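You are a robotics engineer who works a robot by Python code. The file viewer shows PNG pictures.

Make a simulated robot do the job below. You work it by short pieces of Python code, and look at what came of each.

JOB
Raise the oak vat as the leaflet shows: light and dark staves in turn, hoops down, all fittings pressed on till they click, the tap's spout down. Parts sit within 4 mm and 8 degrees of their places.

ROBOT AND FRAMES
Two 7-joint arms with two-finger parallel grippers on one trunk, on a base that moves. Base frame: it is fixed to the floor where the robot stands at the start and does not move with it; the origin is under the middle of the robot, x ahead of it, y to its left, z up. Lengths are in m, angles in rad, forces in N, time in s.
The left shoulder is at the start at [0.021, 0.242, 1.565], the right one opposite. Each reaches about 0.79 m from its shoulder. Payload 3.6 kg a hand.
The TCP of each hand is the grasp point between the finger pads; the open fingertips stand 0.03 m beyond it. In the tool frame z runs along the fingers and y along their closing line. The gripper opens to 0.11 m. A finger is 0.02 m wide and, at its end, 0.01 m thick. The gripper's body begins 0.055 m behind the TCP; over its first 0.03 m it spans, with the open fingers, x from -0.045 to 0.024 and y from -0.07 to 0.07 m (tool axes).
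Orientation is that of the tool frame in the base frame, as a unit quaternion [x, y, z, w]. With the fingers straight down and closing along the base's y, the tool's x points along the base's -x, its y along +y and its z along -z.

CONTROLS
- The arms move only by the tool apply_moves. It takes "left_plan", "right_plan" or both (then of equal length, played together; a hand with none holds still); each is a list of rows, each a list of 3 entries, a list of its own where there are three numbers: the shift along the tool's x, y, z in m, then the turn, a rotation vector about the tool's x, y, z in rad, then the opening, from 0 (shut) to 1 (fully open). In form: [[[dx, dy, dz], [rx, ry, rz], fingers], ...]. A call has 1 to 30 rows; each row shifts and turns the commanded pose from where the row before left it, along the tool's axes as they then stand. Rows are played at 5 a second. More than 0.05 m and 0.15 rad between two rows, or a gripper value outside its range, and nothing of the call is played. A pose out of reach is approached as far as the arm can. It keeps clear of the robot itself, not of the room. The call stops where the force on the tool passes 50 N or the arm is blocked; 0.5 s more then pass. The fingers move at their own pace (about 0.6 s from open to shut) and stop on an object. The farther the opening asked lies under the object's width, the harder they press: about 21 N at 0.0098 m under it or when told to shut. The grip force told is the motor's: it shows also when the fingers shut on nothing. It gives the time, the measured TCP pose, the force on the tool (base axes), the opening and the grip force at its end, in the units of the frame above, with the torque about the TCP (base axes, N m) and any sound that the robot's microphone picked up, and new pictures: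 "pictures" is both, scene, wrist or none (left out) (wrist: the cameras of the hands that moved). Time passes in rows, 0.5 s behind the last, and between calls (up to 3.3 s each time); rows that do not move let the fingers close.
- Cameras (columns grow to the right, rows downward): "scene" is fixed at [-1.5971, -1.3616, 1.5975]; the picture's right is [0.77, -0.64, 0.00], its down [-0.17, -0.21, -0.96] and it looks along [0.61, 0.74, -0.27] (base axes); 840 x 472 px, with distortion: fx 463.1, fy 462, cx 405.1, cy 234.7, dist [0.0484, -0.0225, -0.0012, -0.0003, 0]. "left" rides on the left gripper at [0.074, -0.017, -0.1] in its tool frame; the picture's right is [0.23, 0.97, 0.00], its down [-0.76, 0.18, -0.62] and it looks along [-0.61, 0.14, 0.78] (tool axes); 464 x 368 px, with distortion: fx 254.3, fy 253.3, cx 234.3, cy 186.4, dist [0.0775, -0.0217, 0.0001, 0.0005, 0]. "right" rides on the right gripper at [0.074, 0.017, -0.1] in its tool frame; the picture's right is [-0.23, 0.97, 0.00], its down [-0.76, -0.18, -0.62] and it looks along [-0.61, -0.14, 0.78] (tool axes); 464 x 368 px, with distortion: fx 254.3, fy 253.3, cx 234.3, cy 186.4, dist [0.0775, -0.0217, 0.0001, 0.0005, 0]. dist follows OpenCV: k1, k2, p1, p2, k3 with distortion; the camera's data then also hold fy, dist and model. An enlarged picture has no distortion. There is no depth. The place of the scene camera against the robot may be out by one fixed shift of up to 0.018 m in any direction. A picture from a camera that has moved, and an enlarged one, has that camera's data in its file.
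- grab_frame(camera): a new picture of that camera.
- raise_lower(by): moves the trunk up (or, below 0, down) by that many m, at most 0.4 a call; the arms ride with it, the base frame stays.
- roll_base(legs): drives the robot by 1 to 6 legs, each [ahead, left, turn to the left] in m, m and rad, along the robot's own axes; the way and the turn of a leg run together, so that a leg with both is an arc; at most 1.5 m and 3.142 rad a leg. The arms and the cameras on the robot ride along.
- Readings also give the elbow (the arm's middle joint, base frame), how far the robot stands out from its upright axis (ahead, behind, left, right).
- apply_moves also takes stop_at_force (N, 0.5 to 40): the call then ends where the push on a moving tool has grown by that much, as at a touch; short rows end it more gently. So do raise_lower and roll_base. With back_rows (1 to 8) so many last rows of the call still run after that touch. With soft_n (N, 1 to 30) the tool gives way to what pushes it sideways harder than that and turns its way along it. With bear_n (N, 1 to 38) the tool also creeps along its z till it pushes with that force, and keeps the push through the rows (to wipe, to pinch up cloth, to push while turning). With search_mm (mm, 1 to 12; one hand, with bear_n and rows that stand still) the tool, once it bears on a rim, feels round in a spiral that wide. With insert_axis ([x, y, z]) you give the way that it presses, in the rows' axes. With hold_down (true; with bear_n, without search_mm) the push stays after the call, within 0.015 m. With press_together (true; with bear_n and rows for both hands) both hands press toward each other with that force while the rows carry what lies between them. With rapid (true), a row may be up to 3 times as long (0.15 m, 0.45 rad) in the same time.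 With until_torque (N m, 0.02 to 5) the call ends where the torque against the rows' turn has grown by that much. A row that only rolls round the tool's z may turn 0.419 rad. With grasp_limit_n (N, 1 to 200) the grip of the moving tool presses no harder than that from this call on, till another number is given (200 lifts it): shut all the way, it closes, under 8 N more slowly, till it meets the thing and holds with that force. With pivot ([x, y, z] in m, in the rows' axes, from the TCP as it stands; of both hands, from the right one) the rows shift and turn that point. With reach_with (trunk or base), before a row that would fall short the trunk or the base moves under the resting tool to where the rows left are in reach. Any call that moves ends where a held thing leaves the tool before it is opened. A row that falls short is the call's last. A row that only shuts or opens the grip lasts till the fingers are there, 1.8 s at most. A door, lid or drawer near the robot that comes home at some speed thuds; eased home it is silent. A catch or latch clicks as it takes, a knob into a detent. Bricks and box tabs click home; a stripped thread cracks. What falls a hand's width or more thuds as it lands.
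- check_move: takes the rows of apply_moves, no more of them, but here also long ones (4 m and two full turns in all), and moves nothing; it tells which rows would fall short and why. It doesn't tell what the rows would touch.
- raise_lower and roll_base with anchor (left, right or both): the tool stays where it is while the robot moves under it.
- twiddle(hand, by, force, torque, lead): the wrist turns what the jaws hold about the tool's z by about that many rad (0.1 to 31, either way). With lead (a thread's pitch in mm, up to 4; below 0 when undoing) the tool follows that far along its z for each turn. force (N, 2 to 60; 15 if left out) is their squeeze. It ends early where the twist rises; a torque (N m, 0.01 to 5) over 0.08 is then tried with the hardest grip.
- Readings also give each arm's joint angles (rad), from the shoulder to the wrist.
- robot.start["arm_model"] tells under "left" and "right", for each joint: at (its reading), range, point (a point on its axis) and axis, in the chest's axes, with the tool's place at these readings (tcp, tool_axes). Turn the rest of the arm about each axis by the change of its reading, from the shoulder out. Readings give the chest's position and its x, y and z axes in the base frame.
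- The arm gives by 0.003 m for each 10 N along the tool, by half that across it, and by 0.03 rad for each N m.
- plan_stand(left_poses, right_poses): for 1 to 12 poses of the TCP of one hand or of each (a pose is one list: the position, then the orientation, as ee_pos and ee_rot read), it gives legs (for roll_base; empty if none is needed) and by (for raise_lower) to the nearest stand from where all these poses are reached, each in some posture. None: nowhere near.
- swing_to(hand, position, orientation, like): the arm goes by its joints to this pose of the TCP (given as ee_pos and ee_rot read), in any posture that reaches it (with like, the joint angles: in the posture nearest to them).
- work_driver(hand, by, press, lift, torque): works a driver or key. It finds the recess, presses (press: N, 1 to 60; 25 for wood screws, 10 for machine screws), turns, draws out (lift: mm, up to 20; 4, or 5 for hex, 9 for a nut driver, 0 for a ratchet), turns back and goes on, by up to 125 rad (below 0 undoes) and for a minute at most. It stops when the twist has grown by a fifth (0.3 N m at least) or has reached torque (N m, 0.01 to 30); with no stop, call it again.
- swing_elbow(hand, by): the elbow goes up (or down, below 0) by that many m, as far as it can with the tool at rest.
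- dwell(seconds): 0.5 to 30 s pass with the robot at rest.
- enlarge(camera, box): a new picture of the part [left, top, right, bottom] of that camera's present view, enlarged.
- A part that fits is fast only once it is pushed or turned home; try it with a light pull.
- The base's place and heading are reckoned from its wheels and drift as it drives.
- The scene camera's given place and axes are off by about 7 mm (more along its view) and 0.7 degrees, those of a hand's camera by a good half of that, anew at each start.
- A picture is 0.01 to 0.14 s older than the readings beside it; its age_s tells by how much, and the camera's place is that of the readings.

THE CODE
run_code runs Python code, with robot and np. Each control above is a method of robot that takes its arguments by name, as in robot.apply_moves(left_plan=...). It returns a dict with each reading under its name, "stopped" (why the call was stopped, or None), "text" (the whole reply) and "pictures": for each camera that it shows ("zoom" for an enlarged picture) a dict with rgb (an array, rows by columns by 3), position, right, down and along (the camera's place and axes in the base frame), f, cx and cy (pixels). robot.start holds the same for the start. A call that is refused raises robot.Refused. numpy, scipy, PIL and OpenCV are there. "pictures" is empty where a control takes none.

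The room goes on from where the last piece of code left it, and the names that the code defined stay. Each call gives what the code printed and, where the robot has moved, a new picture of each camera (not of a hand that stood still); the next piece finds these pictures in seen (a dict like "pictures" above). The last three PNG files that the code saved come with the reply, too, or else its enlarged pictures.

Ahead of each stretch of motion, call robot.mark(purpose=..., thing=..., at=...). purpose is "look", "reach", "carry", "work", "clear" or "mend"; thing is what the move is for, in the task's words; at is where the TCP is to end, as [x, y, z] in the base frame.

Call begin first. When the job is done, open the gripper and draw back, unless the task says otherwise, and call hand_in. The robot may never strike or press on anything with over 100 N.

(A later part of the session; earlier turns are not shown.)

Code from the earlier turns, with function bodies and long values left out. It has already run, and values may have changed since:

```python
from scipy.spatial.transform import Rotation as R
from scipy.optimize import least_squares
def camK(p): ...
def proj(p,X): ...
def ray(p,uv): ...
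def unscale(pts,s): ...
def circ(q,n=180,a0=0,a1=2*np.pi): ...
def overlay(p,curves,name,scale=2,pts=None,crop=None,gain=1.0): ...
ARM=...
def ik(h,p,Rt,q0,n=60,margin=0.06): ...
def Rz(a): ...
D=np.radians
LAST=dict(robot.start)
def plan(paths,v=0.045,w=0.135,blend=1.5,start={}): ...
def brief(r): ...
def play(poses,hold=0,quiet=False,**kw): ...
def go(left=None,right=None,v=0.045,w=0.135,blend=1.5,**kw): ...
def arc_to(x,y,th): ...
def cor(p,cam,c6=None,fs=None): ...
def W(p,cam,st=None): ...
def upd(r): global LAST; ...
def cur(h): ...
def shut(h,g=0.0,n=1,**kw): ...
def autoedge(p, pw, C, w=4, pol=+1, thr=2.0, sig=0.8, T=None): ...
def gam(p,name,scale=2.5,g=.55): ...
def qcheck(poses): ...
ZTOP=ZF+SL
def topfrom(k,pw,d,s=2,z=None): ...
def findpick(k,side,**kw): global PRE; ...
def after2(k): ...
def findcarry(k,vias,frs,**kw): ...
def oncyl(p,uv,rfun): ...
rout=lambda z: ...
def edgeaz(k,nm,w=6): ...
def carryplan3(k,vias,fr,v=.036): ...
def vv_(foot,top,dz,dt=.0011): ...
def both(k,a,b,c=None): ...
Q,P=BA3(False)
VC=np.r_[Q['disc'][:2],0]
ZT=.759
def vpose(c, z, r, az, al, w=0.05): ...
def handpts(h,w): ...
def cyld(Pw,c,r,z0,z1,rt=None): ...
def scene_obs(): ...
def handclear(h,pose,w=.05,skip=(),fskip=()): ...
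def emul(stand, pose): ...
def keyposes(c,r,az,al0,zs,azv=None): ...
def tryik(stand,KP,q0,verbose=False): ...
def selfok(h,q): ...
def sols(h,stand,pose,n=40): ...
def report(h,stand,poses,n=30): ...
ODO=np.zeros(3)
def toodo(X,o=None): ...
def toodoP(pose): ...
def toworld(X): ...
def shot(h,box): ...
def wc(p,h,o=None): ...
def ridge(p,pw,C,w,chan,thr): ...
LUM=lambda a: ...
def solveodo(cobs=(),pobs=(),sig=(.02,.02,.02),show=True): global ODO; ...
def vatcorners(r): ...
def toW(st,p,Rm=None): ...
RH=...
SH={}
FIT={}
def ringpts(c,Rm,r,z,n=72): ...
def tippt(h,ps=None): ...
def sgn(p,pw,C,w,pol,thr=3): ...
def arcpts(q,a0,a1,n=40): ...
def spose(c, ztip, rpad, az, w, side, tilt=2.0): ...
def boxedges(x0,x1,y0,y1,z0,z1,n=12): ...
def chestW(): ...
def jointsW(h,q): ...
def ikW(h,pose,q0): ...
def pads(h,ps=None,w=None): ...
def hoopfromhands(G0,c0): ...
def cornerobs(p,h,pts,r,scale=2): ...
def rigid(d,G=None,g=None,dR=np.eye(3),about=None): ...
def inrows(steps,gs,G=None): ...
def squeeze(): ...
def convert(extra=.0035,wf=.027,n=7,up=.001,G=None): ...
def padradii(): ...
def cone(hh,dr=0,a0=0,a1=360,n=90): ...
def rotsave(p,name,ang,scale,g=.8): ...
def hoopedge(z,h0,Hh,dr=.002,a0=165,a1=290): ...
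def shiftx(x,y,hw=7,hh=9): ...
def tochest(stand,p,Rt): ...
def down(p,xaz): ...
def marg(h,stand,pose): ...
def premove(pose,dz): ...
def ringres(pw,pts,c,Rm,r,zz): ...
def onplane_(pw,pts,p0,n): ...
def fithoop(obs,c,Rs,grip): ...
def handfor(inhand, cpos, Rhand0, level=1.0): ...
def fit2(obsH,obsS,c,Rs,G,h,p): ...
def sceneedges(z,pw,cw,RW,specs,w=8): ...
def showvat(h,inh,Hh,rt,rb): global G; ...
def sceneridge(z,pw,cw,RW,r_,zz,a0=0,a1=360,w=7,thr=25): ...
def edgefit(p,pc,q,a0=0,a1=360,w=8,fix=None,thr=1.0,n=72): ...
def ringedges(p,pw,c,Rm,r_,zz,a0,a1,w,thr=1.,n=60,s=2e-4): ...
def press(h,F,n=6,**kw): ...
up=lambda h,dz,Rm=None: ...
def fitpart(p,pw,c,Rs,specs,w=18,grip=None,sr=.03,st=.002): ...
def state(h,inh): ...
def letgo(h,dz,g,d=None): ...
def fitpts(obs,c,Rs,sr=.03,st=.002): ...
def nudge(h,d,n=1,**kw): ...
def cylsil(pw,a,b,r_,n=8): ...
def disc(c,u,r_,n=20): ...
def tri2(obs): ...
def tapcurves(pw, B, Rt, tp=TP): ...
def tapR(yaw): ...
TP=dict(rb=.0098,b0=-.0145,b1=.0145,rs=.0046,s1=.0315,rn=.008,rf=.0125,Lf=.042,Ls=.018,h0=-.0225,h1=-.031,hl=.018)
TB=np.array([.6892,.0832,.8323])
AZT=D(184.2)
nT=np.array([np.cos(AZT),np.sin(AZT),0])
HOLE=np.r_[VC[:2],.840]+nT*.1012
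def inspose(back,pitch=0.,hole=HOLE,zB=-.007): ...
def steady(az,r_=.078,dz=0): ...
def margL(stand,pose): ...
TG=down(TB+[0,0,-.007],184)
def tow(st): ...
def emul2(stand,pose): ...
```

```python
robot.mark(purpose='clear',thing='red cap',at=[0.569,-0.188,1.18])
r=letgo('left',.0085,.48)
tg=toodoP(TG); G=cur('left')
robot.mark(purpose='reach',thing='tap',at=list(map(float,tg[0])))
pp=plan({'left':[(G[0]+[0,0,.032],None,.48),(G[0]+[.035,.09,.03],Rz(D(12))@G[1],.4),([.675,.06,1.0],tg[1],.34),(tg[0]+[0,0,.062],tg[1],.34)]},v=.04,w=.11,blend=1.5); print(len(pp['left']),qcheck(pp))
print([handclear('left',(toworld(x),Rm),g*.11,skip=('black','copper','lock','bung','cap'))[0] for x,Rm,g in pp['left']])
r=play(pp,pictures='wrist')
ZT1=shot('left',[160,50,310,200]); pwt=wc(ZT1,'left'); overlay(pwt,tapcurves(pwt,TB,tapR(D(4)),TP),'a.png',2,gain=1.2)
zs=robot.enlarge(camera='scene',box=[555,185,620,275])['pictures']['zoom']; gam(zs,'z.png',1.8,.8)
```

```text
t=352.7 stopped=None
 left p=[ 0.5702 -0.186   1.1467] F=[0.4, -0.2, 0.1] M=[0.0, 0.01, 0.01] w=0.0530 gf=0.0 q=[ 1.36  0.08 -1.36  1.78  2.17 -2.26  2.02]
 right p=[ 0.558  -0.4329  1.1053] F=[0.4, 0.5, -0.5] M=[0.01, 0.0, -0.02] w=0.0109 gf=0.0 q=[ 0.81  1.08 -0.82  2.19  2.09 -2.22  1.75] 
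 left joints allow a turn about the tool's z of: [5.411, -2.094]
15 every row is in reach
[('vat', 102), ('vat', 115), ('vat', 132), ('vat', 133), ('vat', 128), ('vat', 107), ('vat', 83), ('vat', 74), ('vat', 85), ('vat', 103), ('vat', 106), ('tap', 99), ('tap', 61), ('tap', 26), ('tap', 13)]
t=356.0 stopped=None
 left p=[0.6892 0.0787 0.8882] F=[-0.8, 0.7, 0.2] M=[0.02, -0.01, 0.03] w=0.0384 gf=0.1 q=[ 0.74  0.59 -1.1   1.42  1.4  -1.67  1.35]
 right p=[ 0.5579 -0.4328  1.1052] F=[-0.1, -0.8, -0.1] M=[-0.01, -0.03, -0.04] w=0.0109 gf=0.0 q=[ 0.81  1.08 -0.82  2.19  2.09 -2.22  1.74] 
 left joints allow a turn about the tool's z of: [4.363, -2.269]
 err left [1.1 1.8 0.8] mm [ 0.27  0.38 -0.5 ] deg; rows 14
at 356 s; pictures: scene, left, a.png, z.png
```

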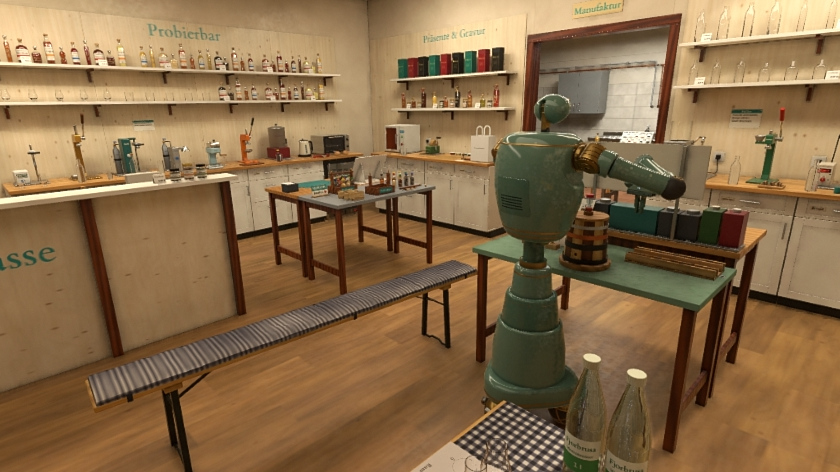

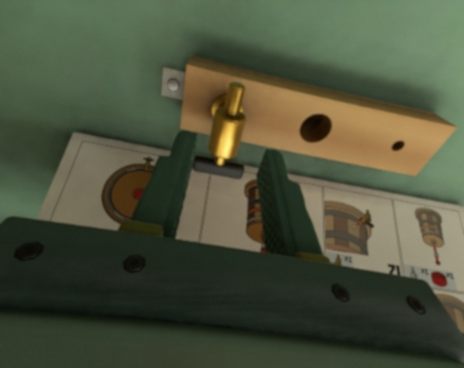

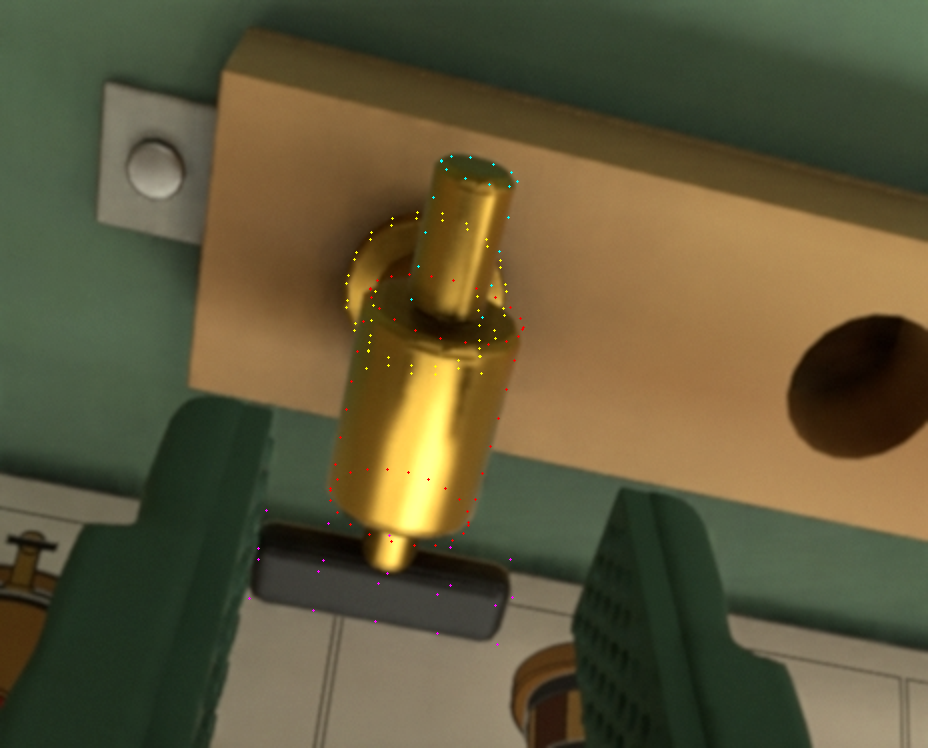

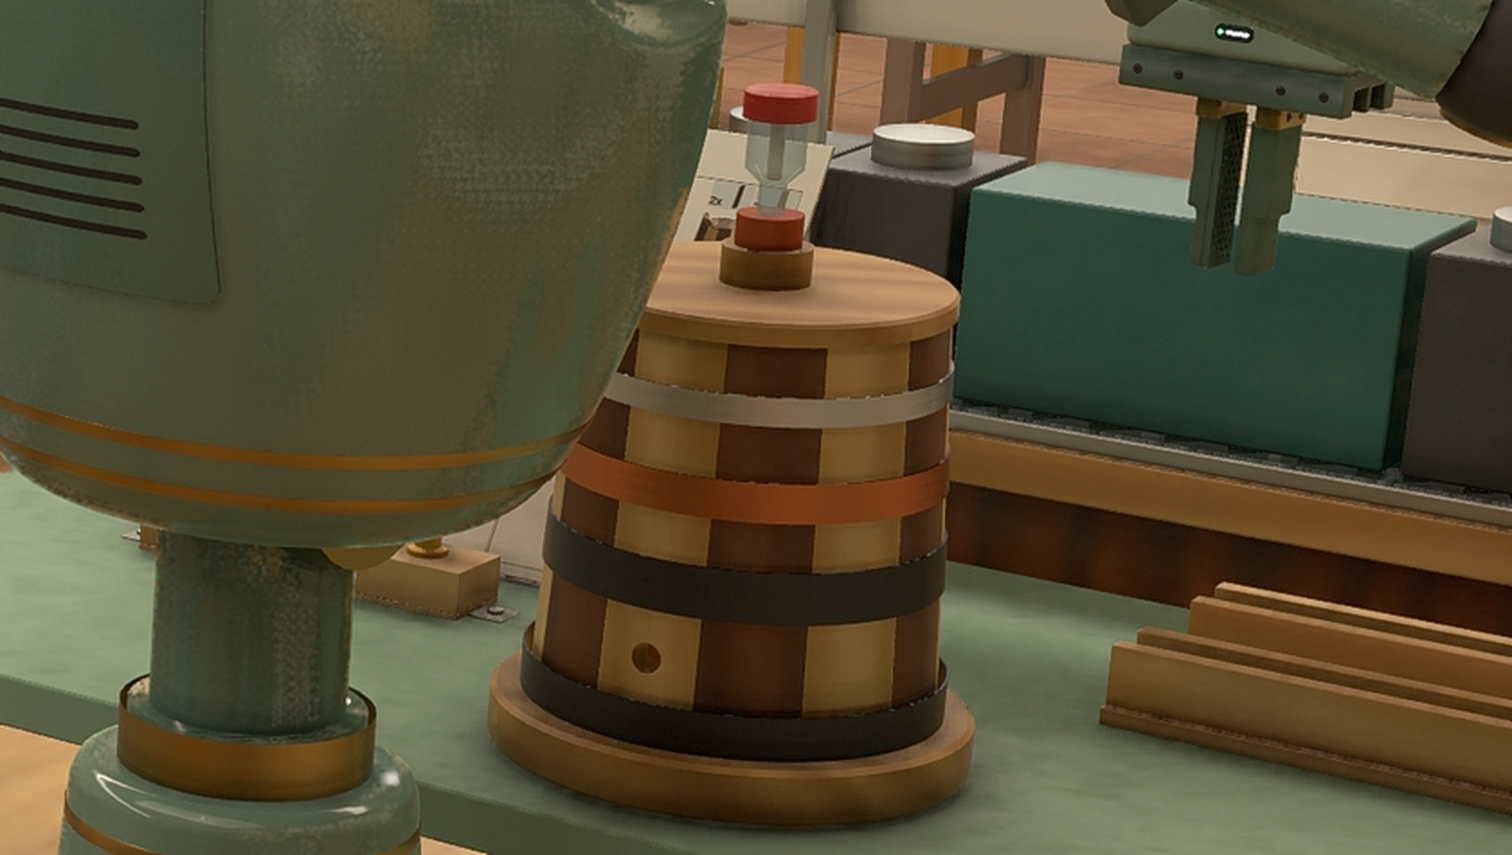

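```python
zh=robot.enlarge(camera='scene',box=[566,240,590,262])['pictures']['zoom']; pwh=W(zh,'scene')
def holering(X,r_=.008,n=40):
    t=np.cross([0,0,1.],nT); a=np.arange(n)*2*np.pi/n; return X+r_*(np.cos(a)[:,None]*t+np.sin(a)[:,None]*np.array([0,0,1.]))
def fithole(p,pw,X,w=10,thr=1.):
    for ww in(w,4):
        pts,o=autoedge(p,pw,holering(X,RH[0],60),ww,0,thr); n=nT+np.array([0,0,.0535]); Y=onplane_(pw,pts,X,n/np.linalg.norm(n)); t=np.cross([0,0,1.],nT); uv=np.c_[(Y-X)@t,Y[:,2]-X[2]]
        s=least_squares(lambda k:(np.hypot(*(uv-k[:2]).T)-k[2])*1e3,[0,0,RH[0]],loss='cauchy',f_scale=.15,x_scale=1e-3); X=X+t*s.x[0]+np.array([0,0,s.x[1]])-nT*.0535*s.x[1]; RH[0]=s.x[2]
    print('hole',X.round(4),'r',round(RH[0],4),'n',len(pts),'res',np.median(np.abs(s.fun)).round(2)); return X
RH=[.008]; HS=fithole(zh,pwh,HOLE,12); overlay(pwh,[holering(HS,RH[0],20)],'z.png',1.6,gain=1.3)
tg=toodoP(down(TB+[0,-.0003,-.007],184))
r=go(left=[(tg[0]+[0,0,.035],tg[1],.31),(tg[0],tg[1],.3)],v=.012,w=.1,blend=1,stop_at_force=5)
if not r['stopped']:
    r=shut('left',0.,2); brief(r); GP=cur('left'); print((GP[0]-tg[0])*1e3,np.degrees(R.from_matrix(GP[1]@tg[1].T).as_rotvec()))
    robot.mark(purpose='carry',thing='tap',at=list(map(float,toodo(inspose(0)[0]))))
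    r=play(plan({'left':[(tg[0]+[0,0,.05],tg[1],0.)]},v=.012,blend=1,start={'left':tg}),pictures='wrist',stop_at_force=12)
    G=cur('left'); dR=G[1]@GP[1].T; B=G[0]+dR@(toodo(TB)-GP[0]); Rt=dR@Rz(-ODO[2])@tapR(D(4))
    ZT2=shot('left',[160,80,310,250]); pct=cor(ZT2,'left'); overlay(pct,tapcurves(pct,B,Rt,TP),'a.png',2,gain=1.3)
```

```text
hole [ 0.4716 -0.1903  0.8383] r 0.0081 n 60 res 0.07
t=359.0 stopped=None
 left p=[0.6869 0.0761 0.8256] F=[-0.1, 0.0, 0.8] M=[-0.02, 0.02, -0.01] w=0.0333 gf=0.1 q=[ 0.68  0.5  -1.11  1.21  1.26 -1.47  1.21]
 right p=[ 0.558  -0.4328  1.1051] F=[-0.9, -0.7, -0.5] M=[-0.02, -0.02, 0.02] w=0.0109 gf=0.1 q=[ 0.81  1.08 -0.82  2.19  2.09 -2.22  1.74] 
 left joints allow a turn about the tool's z of: [4.189, -1.92]
 err left [-0.4 -1.4 -0.6] mm [-0.01 -0.53  0.03] deg; rows 7
t=359.8 stopped=None
 left p=[0.687  0.0763 0.8253] F=[0.5, 0.3, -0.2] M=[0.02, 0.03, 0.01] w=0.0201 gf=21.0 q=[ 0.68  0.49 -1.11  1.21  1.25 -1.47  1.22]
 right p=[ 0.5579 -0.4327  1.1052] F=[-0.5, -0.5, -0.8] M=[0.01, -0.02, 0.04] w=0.0109 gf=0.1 q=[ 0.81  1.08 -0.82  2.19  2.09 -2.22  1.74] 
 left joints allow a turn about the tool's z of: [4.189, -1.92]
[-0.138  -0.6114 -0.2872] [ 0.1019 -0.5192  0.5429]
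t=362.2 stopped=None
 left p=[0.6881 0.0777 0.8756] F=[-0.3, 0.6, -1.5] M=[-0.01, 0.03, 0.02] w=0.0201 gf=20.7 q=[ 0.72  0.58 -1.09  1.4   1.35 -1.63  1.35]
 right p=[ 0.558  -0.4328  1.1051] F=[-0.1, 0.3, -0.1] M=[-0.01, 0.0, -0.02] w=0.0109 gf=0.1 q=[ 0.81  1.08 -0.82  2.19  2.09 -2.22  1.74] 
 left joints allow a turn about the tool's z of: [4.363, -1.745]
 err left [ 0.  -0.4  0. ] mm [ 0.07 -0.61  0.47] deg; rows 6
at 362 s; pictures: scene, left, z.png, a.png
```

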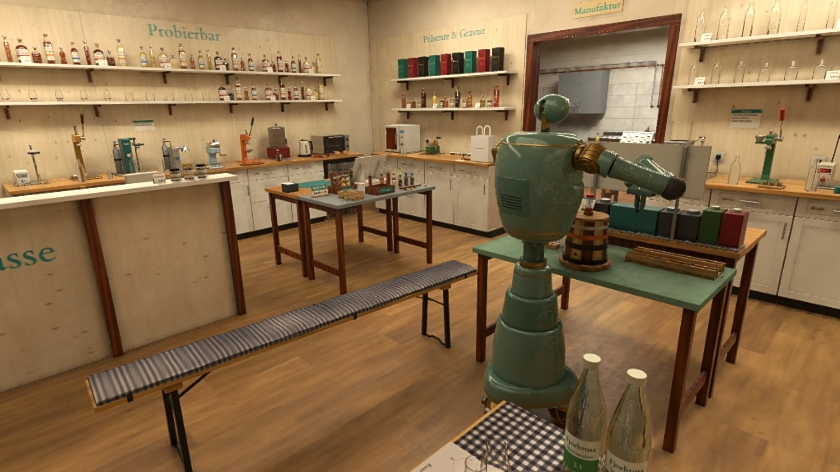

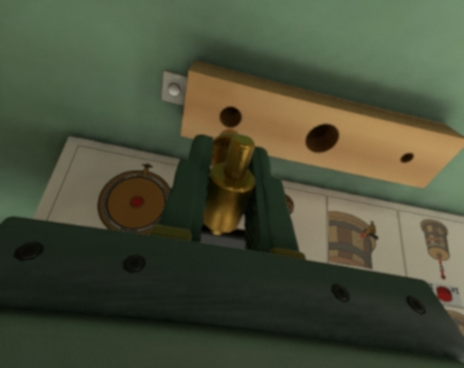

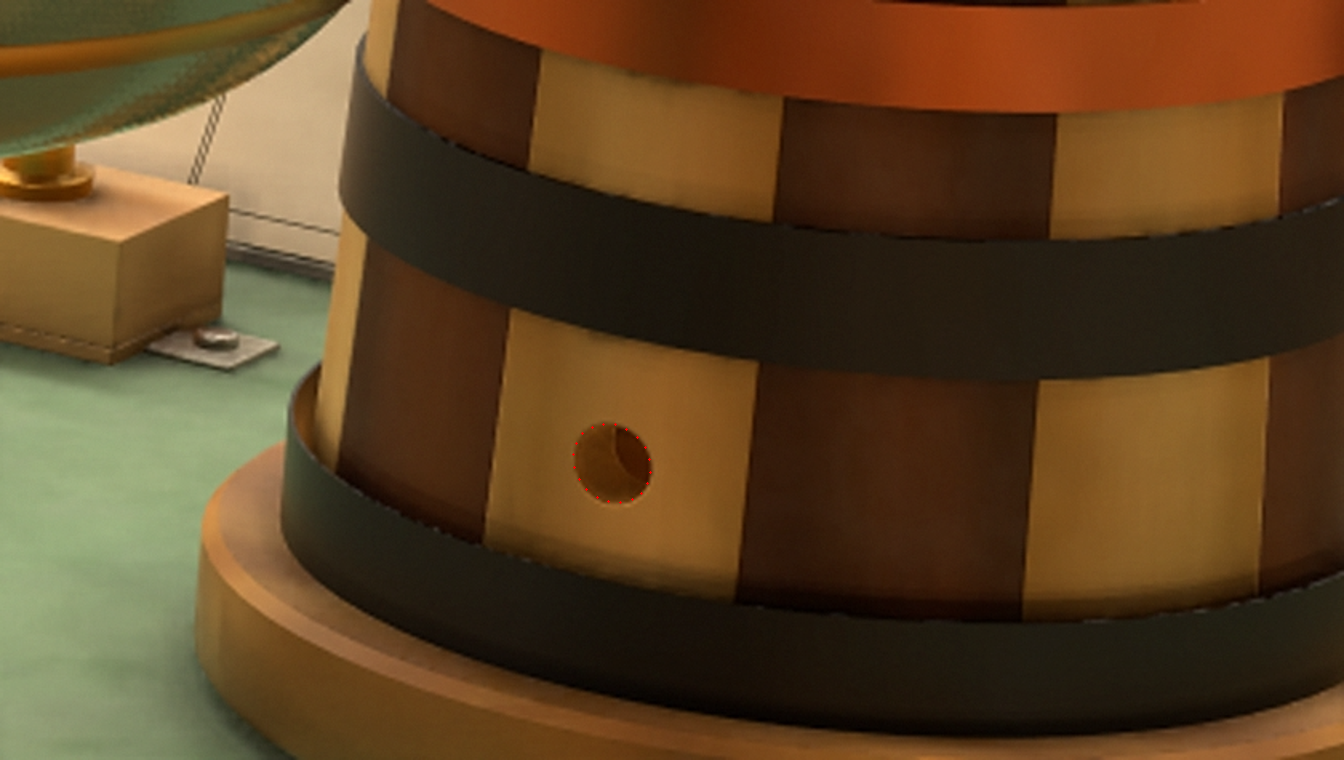

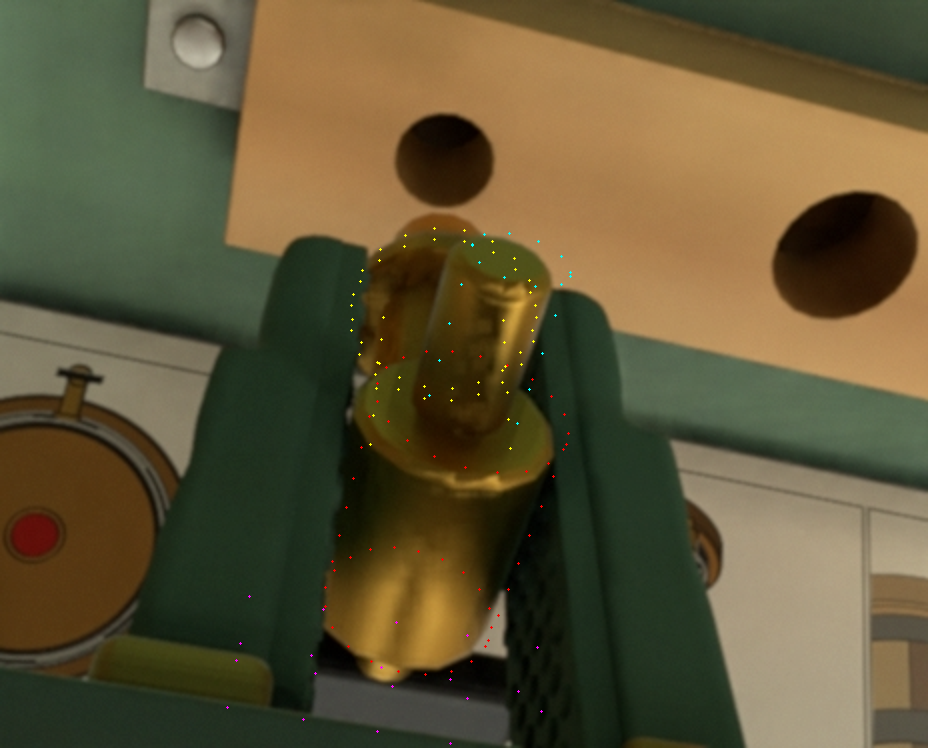

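```python
HOLE=HS.copy()
ZT3=shot('left',[195,120,270,200]); pct3=cor(ZT3,'left'); gam(ZT3,'b.png',2,.6)
print('B in hand',G[1].T@(B-G[0]),(G[1].T@Rt).round(3))
pcb=cor(ZT2,'left'); print('block hole',edgefit(ZT2,pcb,[*toodo(TB)[:2],.7903,.008],w=8)[:2],toodo(TB))
```

```text
B in hand [-0.0003  0.0009 -0.0073] [[ 0.009  1.    -0.009]
 [-0.001  0.009  1.   ]
 [ 1.    -0.009  0.001]]
block hole (array([0.6882, 0.0772, 0.7903, 0.0084]), 3.364265042376106e-05) [0.6876 0.0774 0.8323]
at 362 s; pictures: b.png
```

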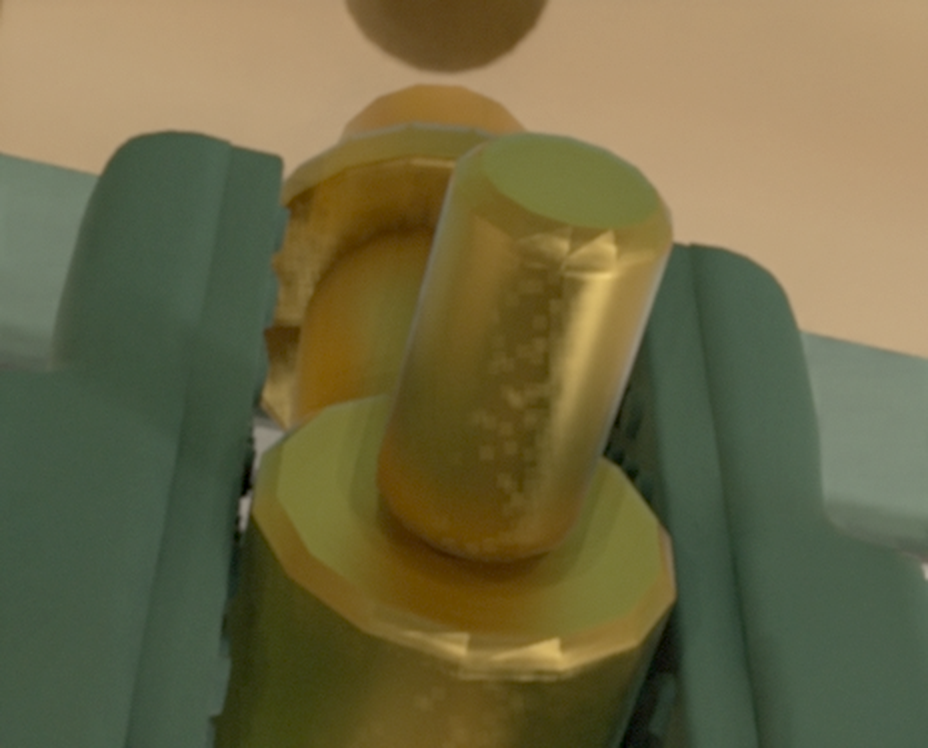

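```python
def axisR(u):
    a=np.cross(u,[.3,.5,.8]); a/=np.linalg.norm(a); return np.c_[a,np.cross(u,a),u]
def discres(pw,pts,c,u,r_):
    # distance in the picture to the projected circle (m at the circle's range)
    C=disc(c,u,r_,400); uv=proj(pw,C); d=np.linalg.norm(pts[:,None]-uv[None],axis=2); i=d.argmin(1); t=uv[(i+1)%400]-uv[i-1]; t/=np.linalg.norm(t,axis=1,keepdims=True)
    e=pts-uv[i]; return (e[:,0]*t[:,1]-e[:,1]*t[:,0])*np.linalg.norm(c-camK(pw)[3])/pw['f']
us=lambda a:unscale(np.array(a,float),2)
e_body=us([(255,495),(290,575),(370,640),(460,678),(560,673),(640,648),(677,575),(668,535),(630,478),(385,393),(330,404),(265,452)])
e_fl=us([(290,178),(345,142),(420,123),(480,130)]); e_sh=us([(345,132),(380,97),(430,84),(475,91),(520,128)])
Bin0=G[1].T@(B-G[0]); Rin0=G[1].T@Rt
def tpose(k): return G[0]+G[1]@(Bin0+k[:3]),G[1]@R.from_rotvec(k[3:6]).as_matrix()@Rin0
def res(k):
    b,Rr=tpose(k); s,d,t=Rr.T
    return np.r_[discres(pct3,e_body,b+d*.0138,d,.0098)/1.5e-4,discres(pct3,e_fl,b+s*.0415,s,.0125)/1.5e-4,discres(pct3,e_sh,b+s*(.042+k[6]),s,.0076)/1.5e-4,
      (proj(pct3,(b+d*.0315)[None])[0]-us([(573,183)])[0])*.1/pct3['f']/2e-4,k[:3]/[.0007,.001,.0005],k[3:6]/[.05,.012,.012],(k[6]-.015)/.004]
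s=least_squares(res,np.r_[np.zeros(6),.015],x_scale=[1e-3]*3+[.01]*3+[1e-3]); print((s.x[:3]*1e3).round(1),np.degrees(s.x[3:6]).round(2),s.x[6],np.abs(s.fun).mean())
b,Rr=tpose(s.x); TIN=(G[1].T@(b-G[0]),G[1].T@Rr); LS=float(s.x[6]); print(TIN[0],TIN[1].round(3),'tip in hand',TIN[0]+TIN[1][:,0]*(.042+LS))
overlay(pct3,tapcurves(pct3,b,Rr,TP)+[disc(b+Rr[:,0]*(.042+LS),Rr[:,0],.0076)],'b.png',2,gain=1.5)
def taphand(back,hole,pitch=0.,n=nT):
    s=-n*np.cos(pitch)+np.array([0,0,-1.])*np.sin(pitch); d=np.array([0,0,-1.])*np.cos(pitch)+n*np.sin(pitch); Rw=np.c_[s,d,np.cross(s,d)]
    Rh=Rw@TIN[1].T; return hole-s*(back+.042)-Rh@TIN[0],Rh
ST2=(.19,-.49,D(39),1.35); ST2O=np.r_[toodo([ST2[0],ST2[1],0])[:2],ST2[2]-ODO[2]]; leg=arc_to(*ST2O); print(leg)
x0,y0,t0=LAST['robot x, y, heading']; ob=scene_obs(); ob['top']=lambda X:cyld(X,VC,.019,1.0,1.128); ob['lid']=lambda X:cyld(X,VC,.097,1.0,1.026)
def along(leg,f):
    t=leg[2]*f; k=1 if abs(t)<1e-6 else np.sin(t/2)/(t/2); d=Rz(t0+t/2)[:2,:2]@np.array(leg[:2])*f*k; return x0+d[0],y0+d[1],t0+t
for f in np.linspace(0,1,11):
    x,y,t=along(leg,f); M=Rz(t-t0); out=[]
    for h in('left','right'):
        p,Rm=cur(h); p=M@(p-[x0,y0,0])+[x,y,0]; Rm=M@Rm; fp,bp=handpts(h,.02); X=np.r_[fp,bp]
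        if h=='left': X=np.r_[X,[[0,0,.056],[.032,0,-.007],[-.032,0,-.007]]]
        X=toworld(p+X@Rm.T); el=toworld((M@(np.array(LAST[h+'_elbow'])-[x0,y0,0])+[x,y,0])[None])
        out.append((p.round(2),sorted([(round(ob[k](X)*1e3),k) for k in('vat','top','lid','plate','block','table','leaf')])[0],'elbow',el[0].round(2)))
    print(round(f,1),np.round([x,y],2),out)
```

```text
[ 0.4 -1.6 -2.6] [-0.84  0.64 -0.6 ] 0.014382153187127465 1.5010988174859408
[ 0.0001 -0.0007 -0.0099] [[ 0.02   1.     0.001]
 [ 0.013 -0.001  1.   ]
 [ 1.    -0.02  -0.013]] tip in hand [0.0013 0.     0.0465]
[-0.1558506164877183, -0.3556217401923841, 0.7461632603164664]
0.0 [ 0.23 -0.12] [(array([0.69, 0.08, 0.88]), (28, 'block'), 'elbow', array([0.47, 0.26, 1.14])), (array([ 0.56, -0.43,  1.11]), (137, 'lid'), 'elbow', array([ 0.36, -0.63,  1.24]))]
0.1 [ 0.21 -0.15] [(array([0.66, 0.08, 0.88]), (29, 'block'), 'elbow', array([0.43, 0.24, 1.14])), (array([ 0.56, -0.44,  1.11]), (146, 'lid'), 'elbow', array([ 0.38, -0.65,  1.24]))]
0.2 [ 0.2  -0.19] [(array([0.62, 0.07, 0.88]), (48, 'block'), 'elbow', array([0.39, 0.22, 1.14])), (array([ 0.57, -0.45,  1.11]), (154, 'lid'), 'elbow', array([ 0.41, -0.67,  1.24]))]
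0.3 [ 0.18 -0.22] [(array([0.59, 0.07, 0.88]), (60, 'table'), 'elbow', array([0.34, 0.2 , 1.14])), (array([ 0.58, -0.46,  1.11]), (162, 'lid'), 'elbow', array([ 0.43, -0.69,  1.24]))]
0.4 [ 0.18 -0.26] [(array([0.56, 0.06, 0.88]), (60, 'table'), 'elbow', array([0.3 , 0.17, 1.14])), (array([ 0.59, -0.47,  1.11]), (169, 'lid'), 'elbow', array([ 0.46, -0.71,  1.24]))]
0.5 [ 0.17 -0.3 ] [(array([0.53, 0.05, 0.88]), (60, 'table'), 'elbow', array([0.27, 0.14, 1.14])), (array([ 0.59, -0.48,  1.11]), (176, 'lid'), 'elbow', array([ 0.49, -0.73,  1.24]))]
0.6 [ 0.17 -0.34] [(array([0.5 , 0.03, 0.88]), (60, 'table'), 'elbow', array([0.23, 0.11, 1.14])), (array([ 0.6 , -0.48,  1.11]), (182, 'lid'), 'elbow', array([ 0.51, -0.74,  1.24]))]
0.7 [ 0.17 -0.38] [(array([0.47, 0.02, 0.88]), (60, 'table'), 'elbow', array([0.2 , 0.07, 1.14])), (array([ 0.61, -0.49,  1.11]), (185, 'lid'), 'elbow', array([ 0.54, -0.76,  1.24]))]
0.8 [ 0.17 -0.42] [(array([0.44, 0.  , 0.88]), (60, 'table'), 'elbow', array([0.17, 0.03, 1.14])), (array([ 0.62, -0.49,  1.11]), (189, 'lid'), 'elbow', array([ 0.57, -0.77,  1.24]))]
0.9 [ 0.18 -0.46] [(array([ 0.42, -0.02,  0.88]), (60, 'table'), 'elbow', array([ 0.14, -0.01,  1.14])), (array([ 0.63, -0.5 ,  1.11]), (193, 'lid'), 'elbow', array([ 0.61, -0.77,  1.24]))]
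1.0 [ 0.19 -0.49] [(array([ 0.39, -0.04,  0.88]), (62, 'table'), 'elbow', array([ 0.12, -0.05,  1.14])), (array([ 0.64, -0.5 ,  1.11]), (196, 'lid'), 'elbow', array([ 0.64, -0.78,  1.24]))]
at 362 s; pictures: b.png
```

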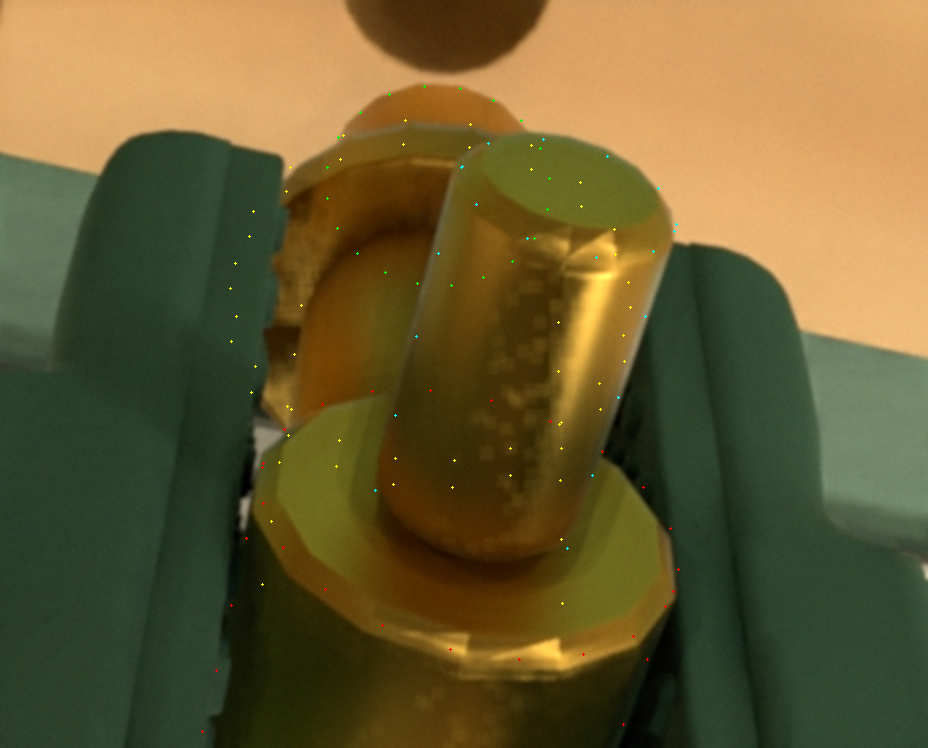

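```python
def res(k):
    b,Rr=tpose(k); s,d,t=Rr.T
    return np.r_[discres(pct3,e_body,b+d*k[8],d,k[7])/1.5e-4,discres(pct3,e_fl,b+s*.0415,s,.0125)/1.5e-4,discres(pct3,e_sh,b+s*(.042+k[6]),s,.0076)/1.5e-4,
      (proj(pct3,(b+d*.0315)[None])[0]-us([(573,183)])[0])*.1/pct3['f']/3e-4,k[:3]/[.0006,.001,.0004],k[3:6]/[.05,.008,.012],(k[6]-.015)/.003,(k[7]-.0102)/.0004,(k[8]-.0138)/.0006]
s=least_squares(res,np.r_[np.zeros(6),.015,.0102,.0138],x_scale=[1e-3]*3+[.01]*3+[1e-3]*3); print((s.x[:3]*1e3).round(1),np.degrees(s.x[3:6]).round(2),s.x[6:],np.abs(s.fun).mean())
b,Rr=tpose(s.x); TIN=(G[1].T@(b-G[0]),G[1].T@Rr); LS=float(s.x[6]); print(TIN[0],TIN[1].round(3),'tip in hand',TIN[0]+TIN[1][:,0]*(.042+LS))
r=upd(robot.roll_base(legs=[leg])); brief(r); print(r['robot x, y, heading'],ST2O)
for h in('left','right'):
    p=shot(h,[0,0,464,368]); SH[h]=p
    overlay(wc(p,h),[circ(Q[k])[::3] for k in('h0','h0b')]+[arcpts([*VC[:2],.7923,.1245],0,360,90),arcpts([*VC[:2],1.0245,.0945],0,360,90),np.array([P['screw'],P['blkA'],P['blkB'],HOLE])],h+'.png',2,gain=1.3)
print(P)
```

```text
[-0.6 -1.3 -0.1] [-0.65  0.33 -0.24] [0.0148 0.0104 0.0131] 0.8726124515112339
[-0.0009 -0.0003 -0.0074] [[ 0.015  1.    -0.005]
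 [ 0.01   0.005  1.   ]
 [ 1.    -0.015 -0.01 ]] tip in hand [-0.0001  0.0002  0.0494]
t=365.5 stopped=None
 left p=[ 0.3867 -0.0347  0.8741] F=[-0.1, -0.4, -1.3] M=[0.02, -0.04, 0.01] w=0.0201 gf=21.2 q=[ 0.72  0.58 -1.09  1.4   1.35 -1.63  1.35]
 right p=[ 0.6447 -0.4934  1.1051] F=[0.9, -0.3, 0.5] M=[-0.02, 0.0, 0.0] w=0.0109 gf=0.0 q=[ 0.81  1.08 -0.82  2.19  2.09 -2.22  1.74] 
 
[0.1848, -0.4923, 0.689] [ 0.1852 -0.493   0.6752]
{'corner': array([ 0.4618, -0.7542,  0.7569]), 'screw': array([0.6927, 0.0358, 0.7628]), 'bung': array([0.6837, 0.1575, 0.8067]), 'blkA': array([0.6661, 0.0456, 0.7904]), 'blkB': array([0.651 , 0.264 , 0.7898]), 'rackA': array([ 0.7635, -0.2984,  0.7601]), 'hole': array([ 0.7955, -0.3996,  0.8159]), 'F1L': array([ 0.8098, -0.3107,  0.9889]), 'F1R': array([ 0.8133, -0.3581,  0.9894]), 'F2L': array([ 0.8143, -0.3743,  0.9894]), 'F2R': array([ 0.8179, -0.4222,  0.9892]), 'F3L': array([ 0.8189, -0.4382,  0.9895]), 'B2R': array([ 0.9271, -0.4143,  0.9892]), 'B3L': array([ 0.9294, -0.43  ,  0.9881]), 'F2Ri': array([ 0.8309, -0.4178,  0.9887]), 'F2Li': array([ 0.828 , -0.3769,  0.9885]), 'F1Ri': array([ 0.8259, -0.3534,  0.9884]), 'F1Li': array([ 0.8233, -0.3123,  0.9874]), 'F3Li': array([ 0.8325, -0.4408,  0.9886]), 'rscrew': array([ 0.8462, -0.2788,  0.7598]), 'B2Ri': array([ 0.9394, -0.4098,  0.9894]), 'B3Li': array([ 0.9426, -0.433 ,  0.9882]), 'B2L': array([ 0.9238, -0.3661,  0.9884]), 'B1R': array([ 0.922 , -0.3509,  0.9899]), 'locktop': array([0.6784, 0.232 , 0.8512]), 'lockfoot': array([0.6781, 0.2314, 0.7903]), 'spout': array([0.6582, 0.0801, 0.8321]), 'tapflange': array([0.6888, 0.0823, 0.7927]), 'cap': array([0.6795, 0.372 , 0.7731])}
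at 366 s; pictures: scene, right, left, left.png, right.png
```

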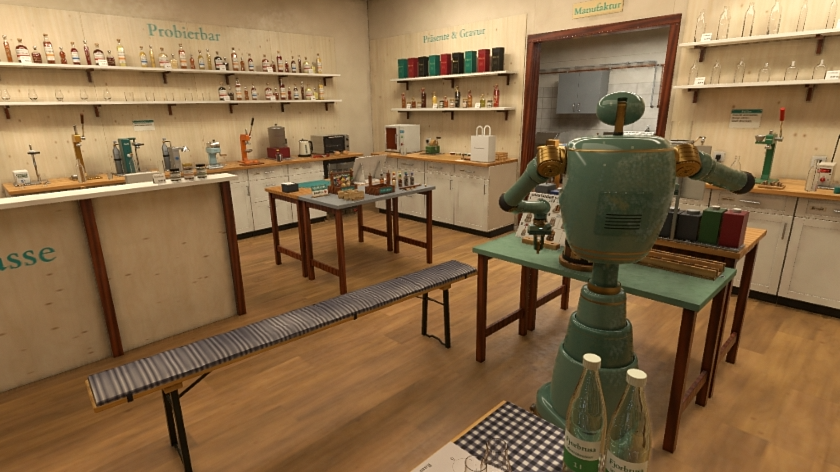

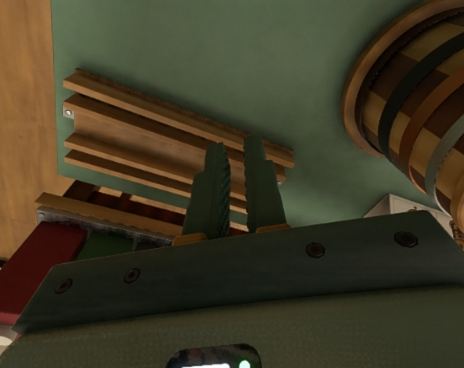

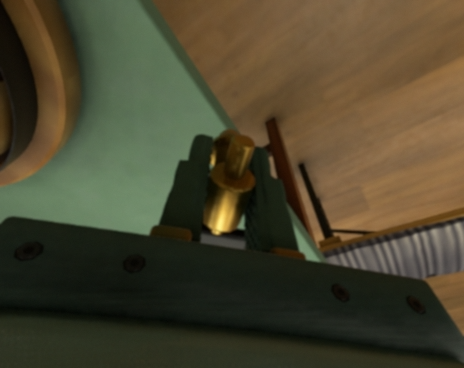

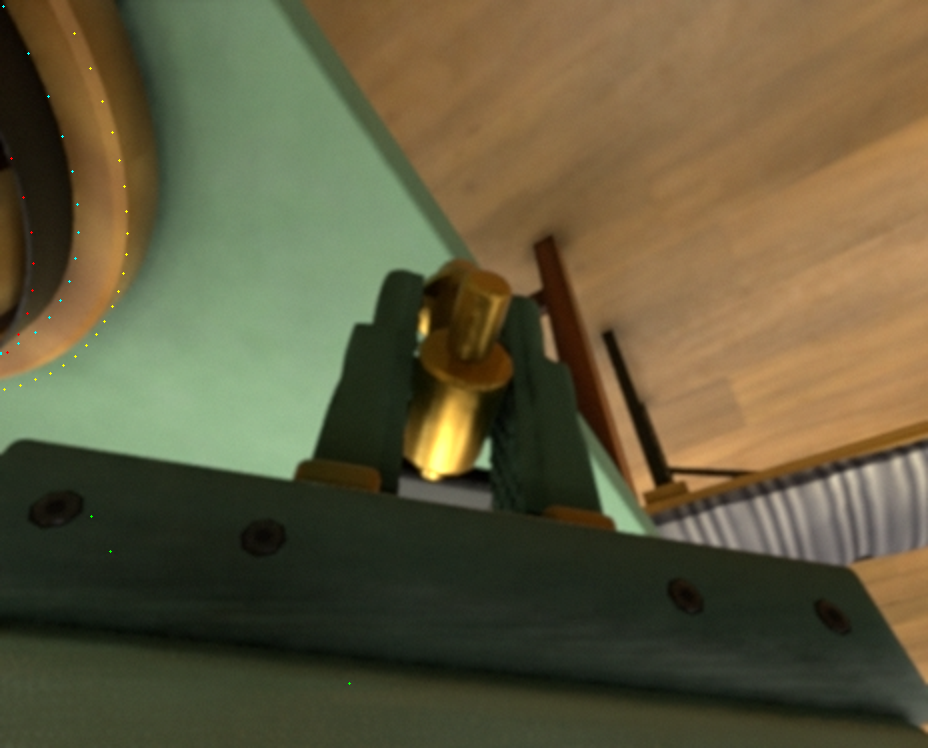

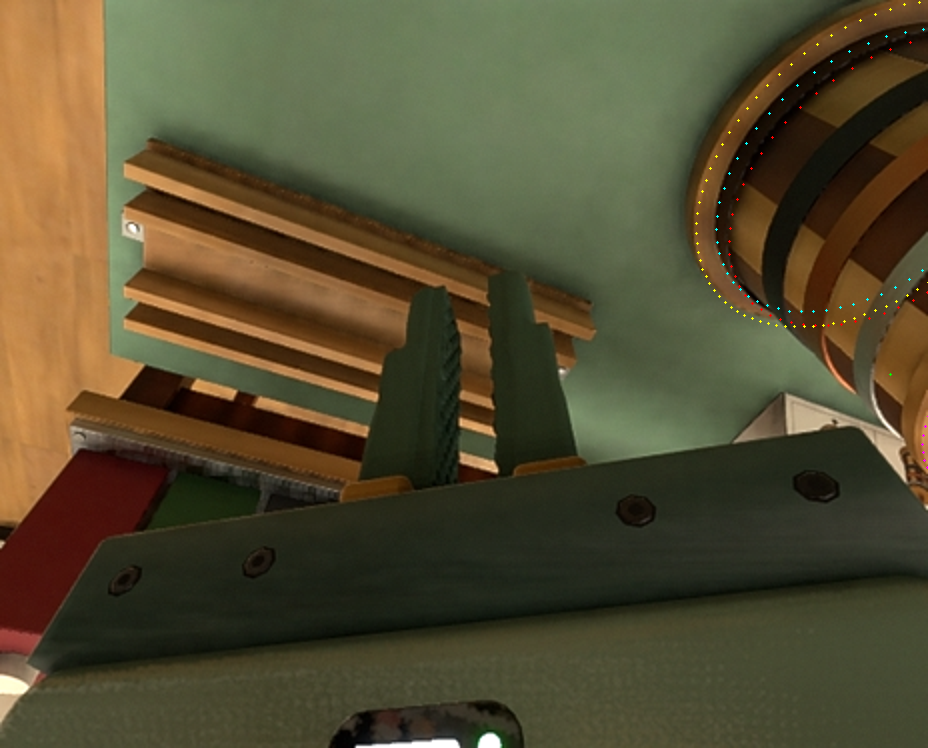

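```python
cL=us([(22,55),(45,110),(62,160),(71,205),(70,250),(55,292),(25,330)]); cR=us([(905,22),(850,42),(800,77),(755,125),(725,180),(716,225),(722,265),(745,295)])
print(proj(wc(SH['right'],'right'),np.array([P['rackA'],P['rscrew']]))*2)
PO=[(SH['right'],'right',us([(592,303),(565,374)]),np.array([P['rackA'],P['rscrew']]))]
solveodo(cobs=[(SH['left'],'left',cL,Q['h0b']),(SH['right'],'right',cR,Q['h0b'])],pobs=PO)
eL,_=autoedge(SH['left'],wc(SH['left'],'left'),arcpts(Q['h0b'],90,200,50),3,0,2); eR,_=autoedge(SH['right'],wc(SH['right'],'right'),arcpts(Q['h0b'],220,350,50),3,0,2)
solveodo(cobs=[(SH['left'],'left',eL,Q['h0b']),(SH['right'],'right',eR,Q['h0b'])],pobs=PO)
edge=np.array([[.457-.066*(y+.747),y,ZT] for y in np.linspace(-.3,.3,40)])
for h,e in(('left',eL),('right',eR)):
    overlay(wc(SH[h],h),[circ(Q[k])[::3] for k in('h0','h0b')]+[edge,np.array([P['rackA'],P['rscrew']])],h+'.png',2,gain=1.3,pts=e)
```

```text
[[591.934  305.6214]
 [563.2262 372.7253]]
ODO [3.4 8. ] -0.5 n 22 med 1.3
ODO [5.6 8.7] -0.66 n 87 med 0.8
at 366 s; pictures: left.png, right.png
```

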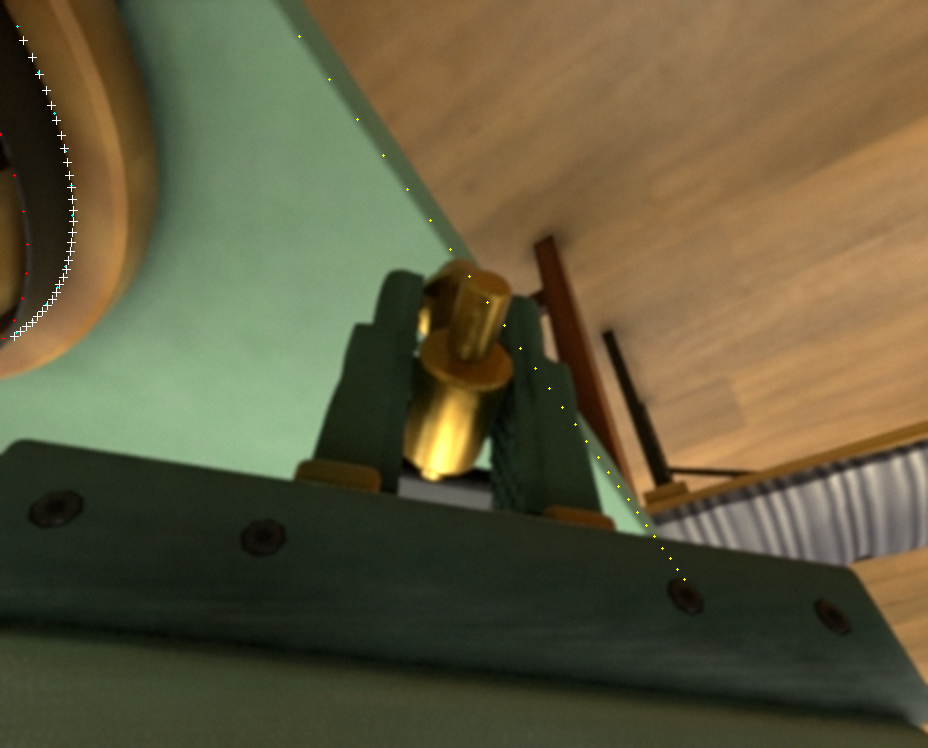

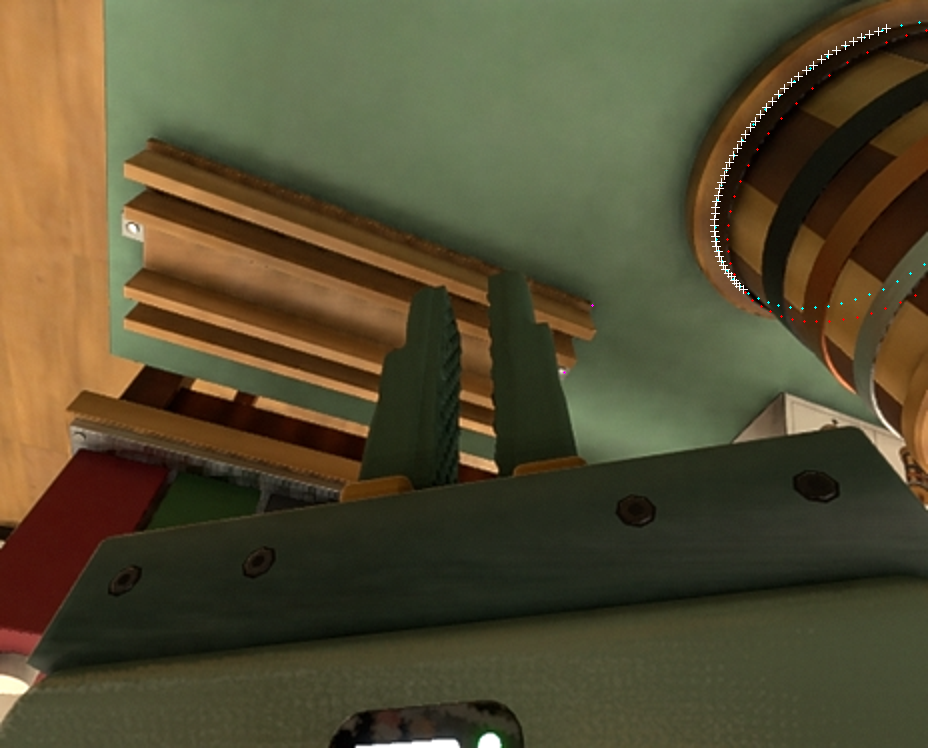

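```python
PRE=toodoP(taphand(.065,HOLE,D(1.5))); INS=toodoP(taphand(0,HOLE,D(1.5))); print(PRE[0],INS[0])
G=cur('left')
pp=plan({'left':[(PRE[0]+[-.012,.02,.02],PRE[1],0.),(PRE[0],PRE[1],0.),(INS[0],INS[1],0.)]},v=.04,w=.12,blend=1.5); print(len(pp['left']),qcheck(pp))
ob=scene_obs()
def leftclear(x,Rm):
    fp,bp=handpts('left',.02); X=toworld(x+np.r_[fp,bp,[[0,0,.05],[.032,0,-.007],[-.032,0,-.007]]]@Rm.T); return sorted([(round(ob[k](X)*1e3),k) for k in('vat','plate','table')])[0]
# my own tracking of the rows, to see which way the wrist goes
q=np.array(LAST['left_joint angles'])
for i,(x,Rm,g) in enumerate(pp['left']):
    q,e=ikW('left',(x,Rm),q); print(i,q.round(2),round(e,4),leftclear(x,Rm))
q0=np.array(LAST['left_joint angles'])
for seed in([.1,.5,-1.2,1.2,.5,1.,-.6],[-.1,.35,-.7,1.2,0,.85,-.3]):
    q1,e=ikW('left',PRE,seed); print('swing to',q1.round(2),e)
    print([(jointsW('left',q0+(q1-q0)*s)[0].round(2).tolist(),leftclear(*jointsW('left',q0+(q1-q0)*s)[:2])) for s in np.linspace(0,1,9)])
```

```text
[ 0.3668 -0.2087  0.8401] [ 0.4315 -0.2032  0.8384]
20 every row is in reach
0 [ 0.72  0.58 -1.09  1.4   1.35 -1.63  1.35] 0.0 (68, 'table')
1 [ 0.7   0.6  -1.09  1.44  1.31 -1.59  1.35] 0.0 (68, 'table')
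2 [ 0.64  0.64 -1.09  1.54  1.2  -1.5   1.34] 0.0 (67, 'table')
3 [ 0.59  0.68 -1.1   1.63  1.05 -1.38  1.34] 0.0 (64, 'vat')
4 [ 0.52  0.71 -1.1   1.71  0.9  -1.27  1.33] 0.0 (62, 'vat')
5 [ 0.46  0.74 -1.1   1.77  0.73 -1.15  1.34] 0.0 (63, 'vat')
6 [ 0.39  0.76 -1.1   1.8   0.54 -1.04  1.35] 0.0 (66, 'vat')
7 [ 0.32  0.77 -1.08  1.83  0.34 -0.92  1.37] 0.0 (71, 'table')
8 [ 0.24  0.77 -1.06  1.83  0.12 -0.8   1.4 ] 0.0001 (73, 'table')
9 [ 0.15  0.75 -1.01  1.81 -0.13 -0.68  1.45] 0.0001 (71, 'plate')
10 [ 0.05  0.71 -0.94  1.78 -0.4  -0.55  1.51] 0.0002 (68, 'plate')
11 [-0.08  0.65 -0.81  1.74 -0.74 -0.38  1.6 ] 0.0 (67, 'plate')
12 [-0.26  0.45 -0.52  1.68 -1.3  -0.07  1.72] 0.0001 (66, 'vat')
13 [-0.38  0.12 -0.14  1.6  -1.33  0.42  1.15] 0.0002 (63, 'vat')
14 [-0.38  0.04 -0.06  1.52 -1.24  0.64  0.83] 0.0 (61, 'vat')
15 [-0.36  0.   -0.02  1.42 -1.18  0.83  0.58] 0.0 (61, 'vat')
16 [-0.32 -0.03 -0.01  1.31 -1.15  0.96  0.41] 0.0 (54, 'vat')
17 [-0.26 -0.07 -0.02  1.2  -1.15  0.97  0.34] 0.0 (29, 'vat')
18 [-0.17 -0.11 -0.03  1.12 -1.16  0.94  0.34] 0.0 (-4, 'vat')
19 [-0.14 -0.12 -0.03  1.09 -1.16  0.93  0.33] 0.0 (-16, 'vat')
swing to [ 0.06  0.5  -1.16  1.23  0.57  0.97 -0.62] 7.736228983532212e-06
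[([0.39, -0.04, 0.88], (68, 'table')), ([0.4, -0.07, 0.84], (34, 'table')), ([0.42, -0.1, 0.82], (12, 'table')), ([0.43, -0.12, 0.8], (-3, 'plate')), ([0.43, -0.14, 0.8], (-16, 'plate')), ([0.43, -0.16, 0.8], (-21, 'plate')), ([0.42, -0.18, 0.81], (-3, 'plate')), ([0.4, -0.2, 0.82], (18, 'vat')), ([0.37, -0.21, 0.84], (49, 'vat'))]
swing to [-0.15  0.36 -0.71  1.23  0.03  0.81 -0.26] 9.321868095342505e-06
[([0.39, -0.04, 0.88], (68, 'table')), ([0.41, -0.06, 0.84], (36, 'table')), ([0.43, -0.08, 0.82], (16, 'table')), ([0.44, -0.1, 0.81], (2, 'plate')), ([0.44, -0.12, 0.8], (-9, 'plate')), ([0.44, -0.14, 0.8], (-17, 'plate')), ([0.42, -0.16, 0.81], (0, 'plate')), ([0.4, -0.18, 0.82], (17, 'vat')), ([0.37, -0.21, 0.84], (49, 'vat'))]
at 366 s; pictures: scene
```

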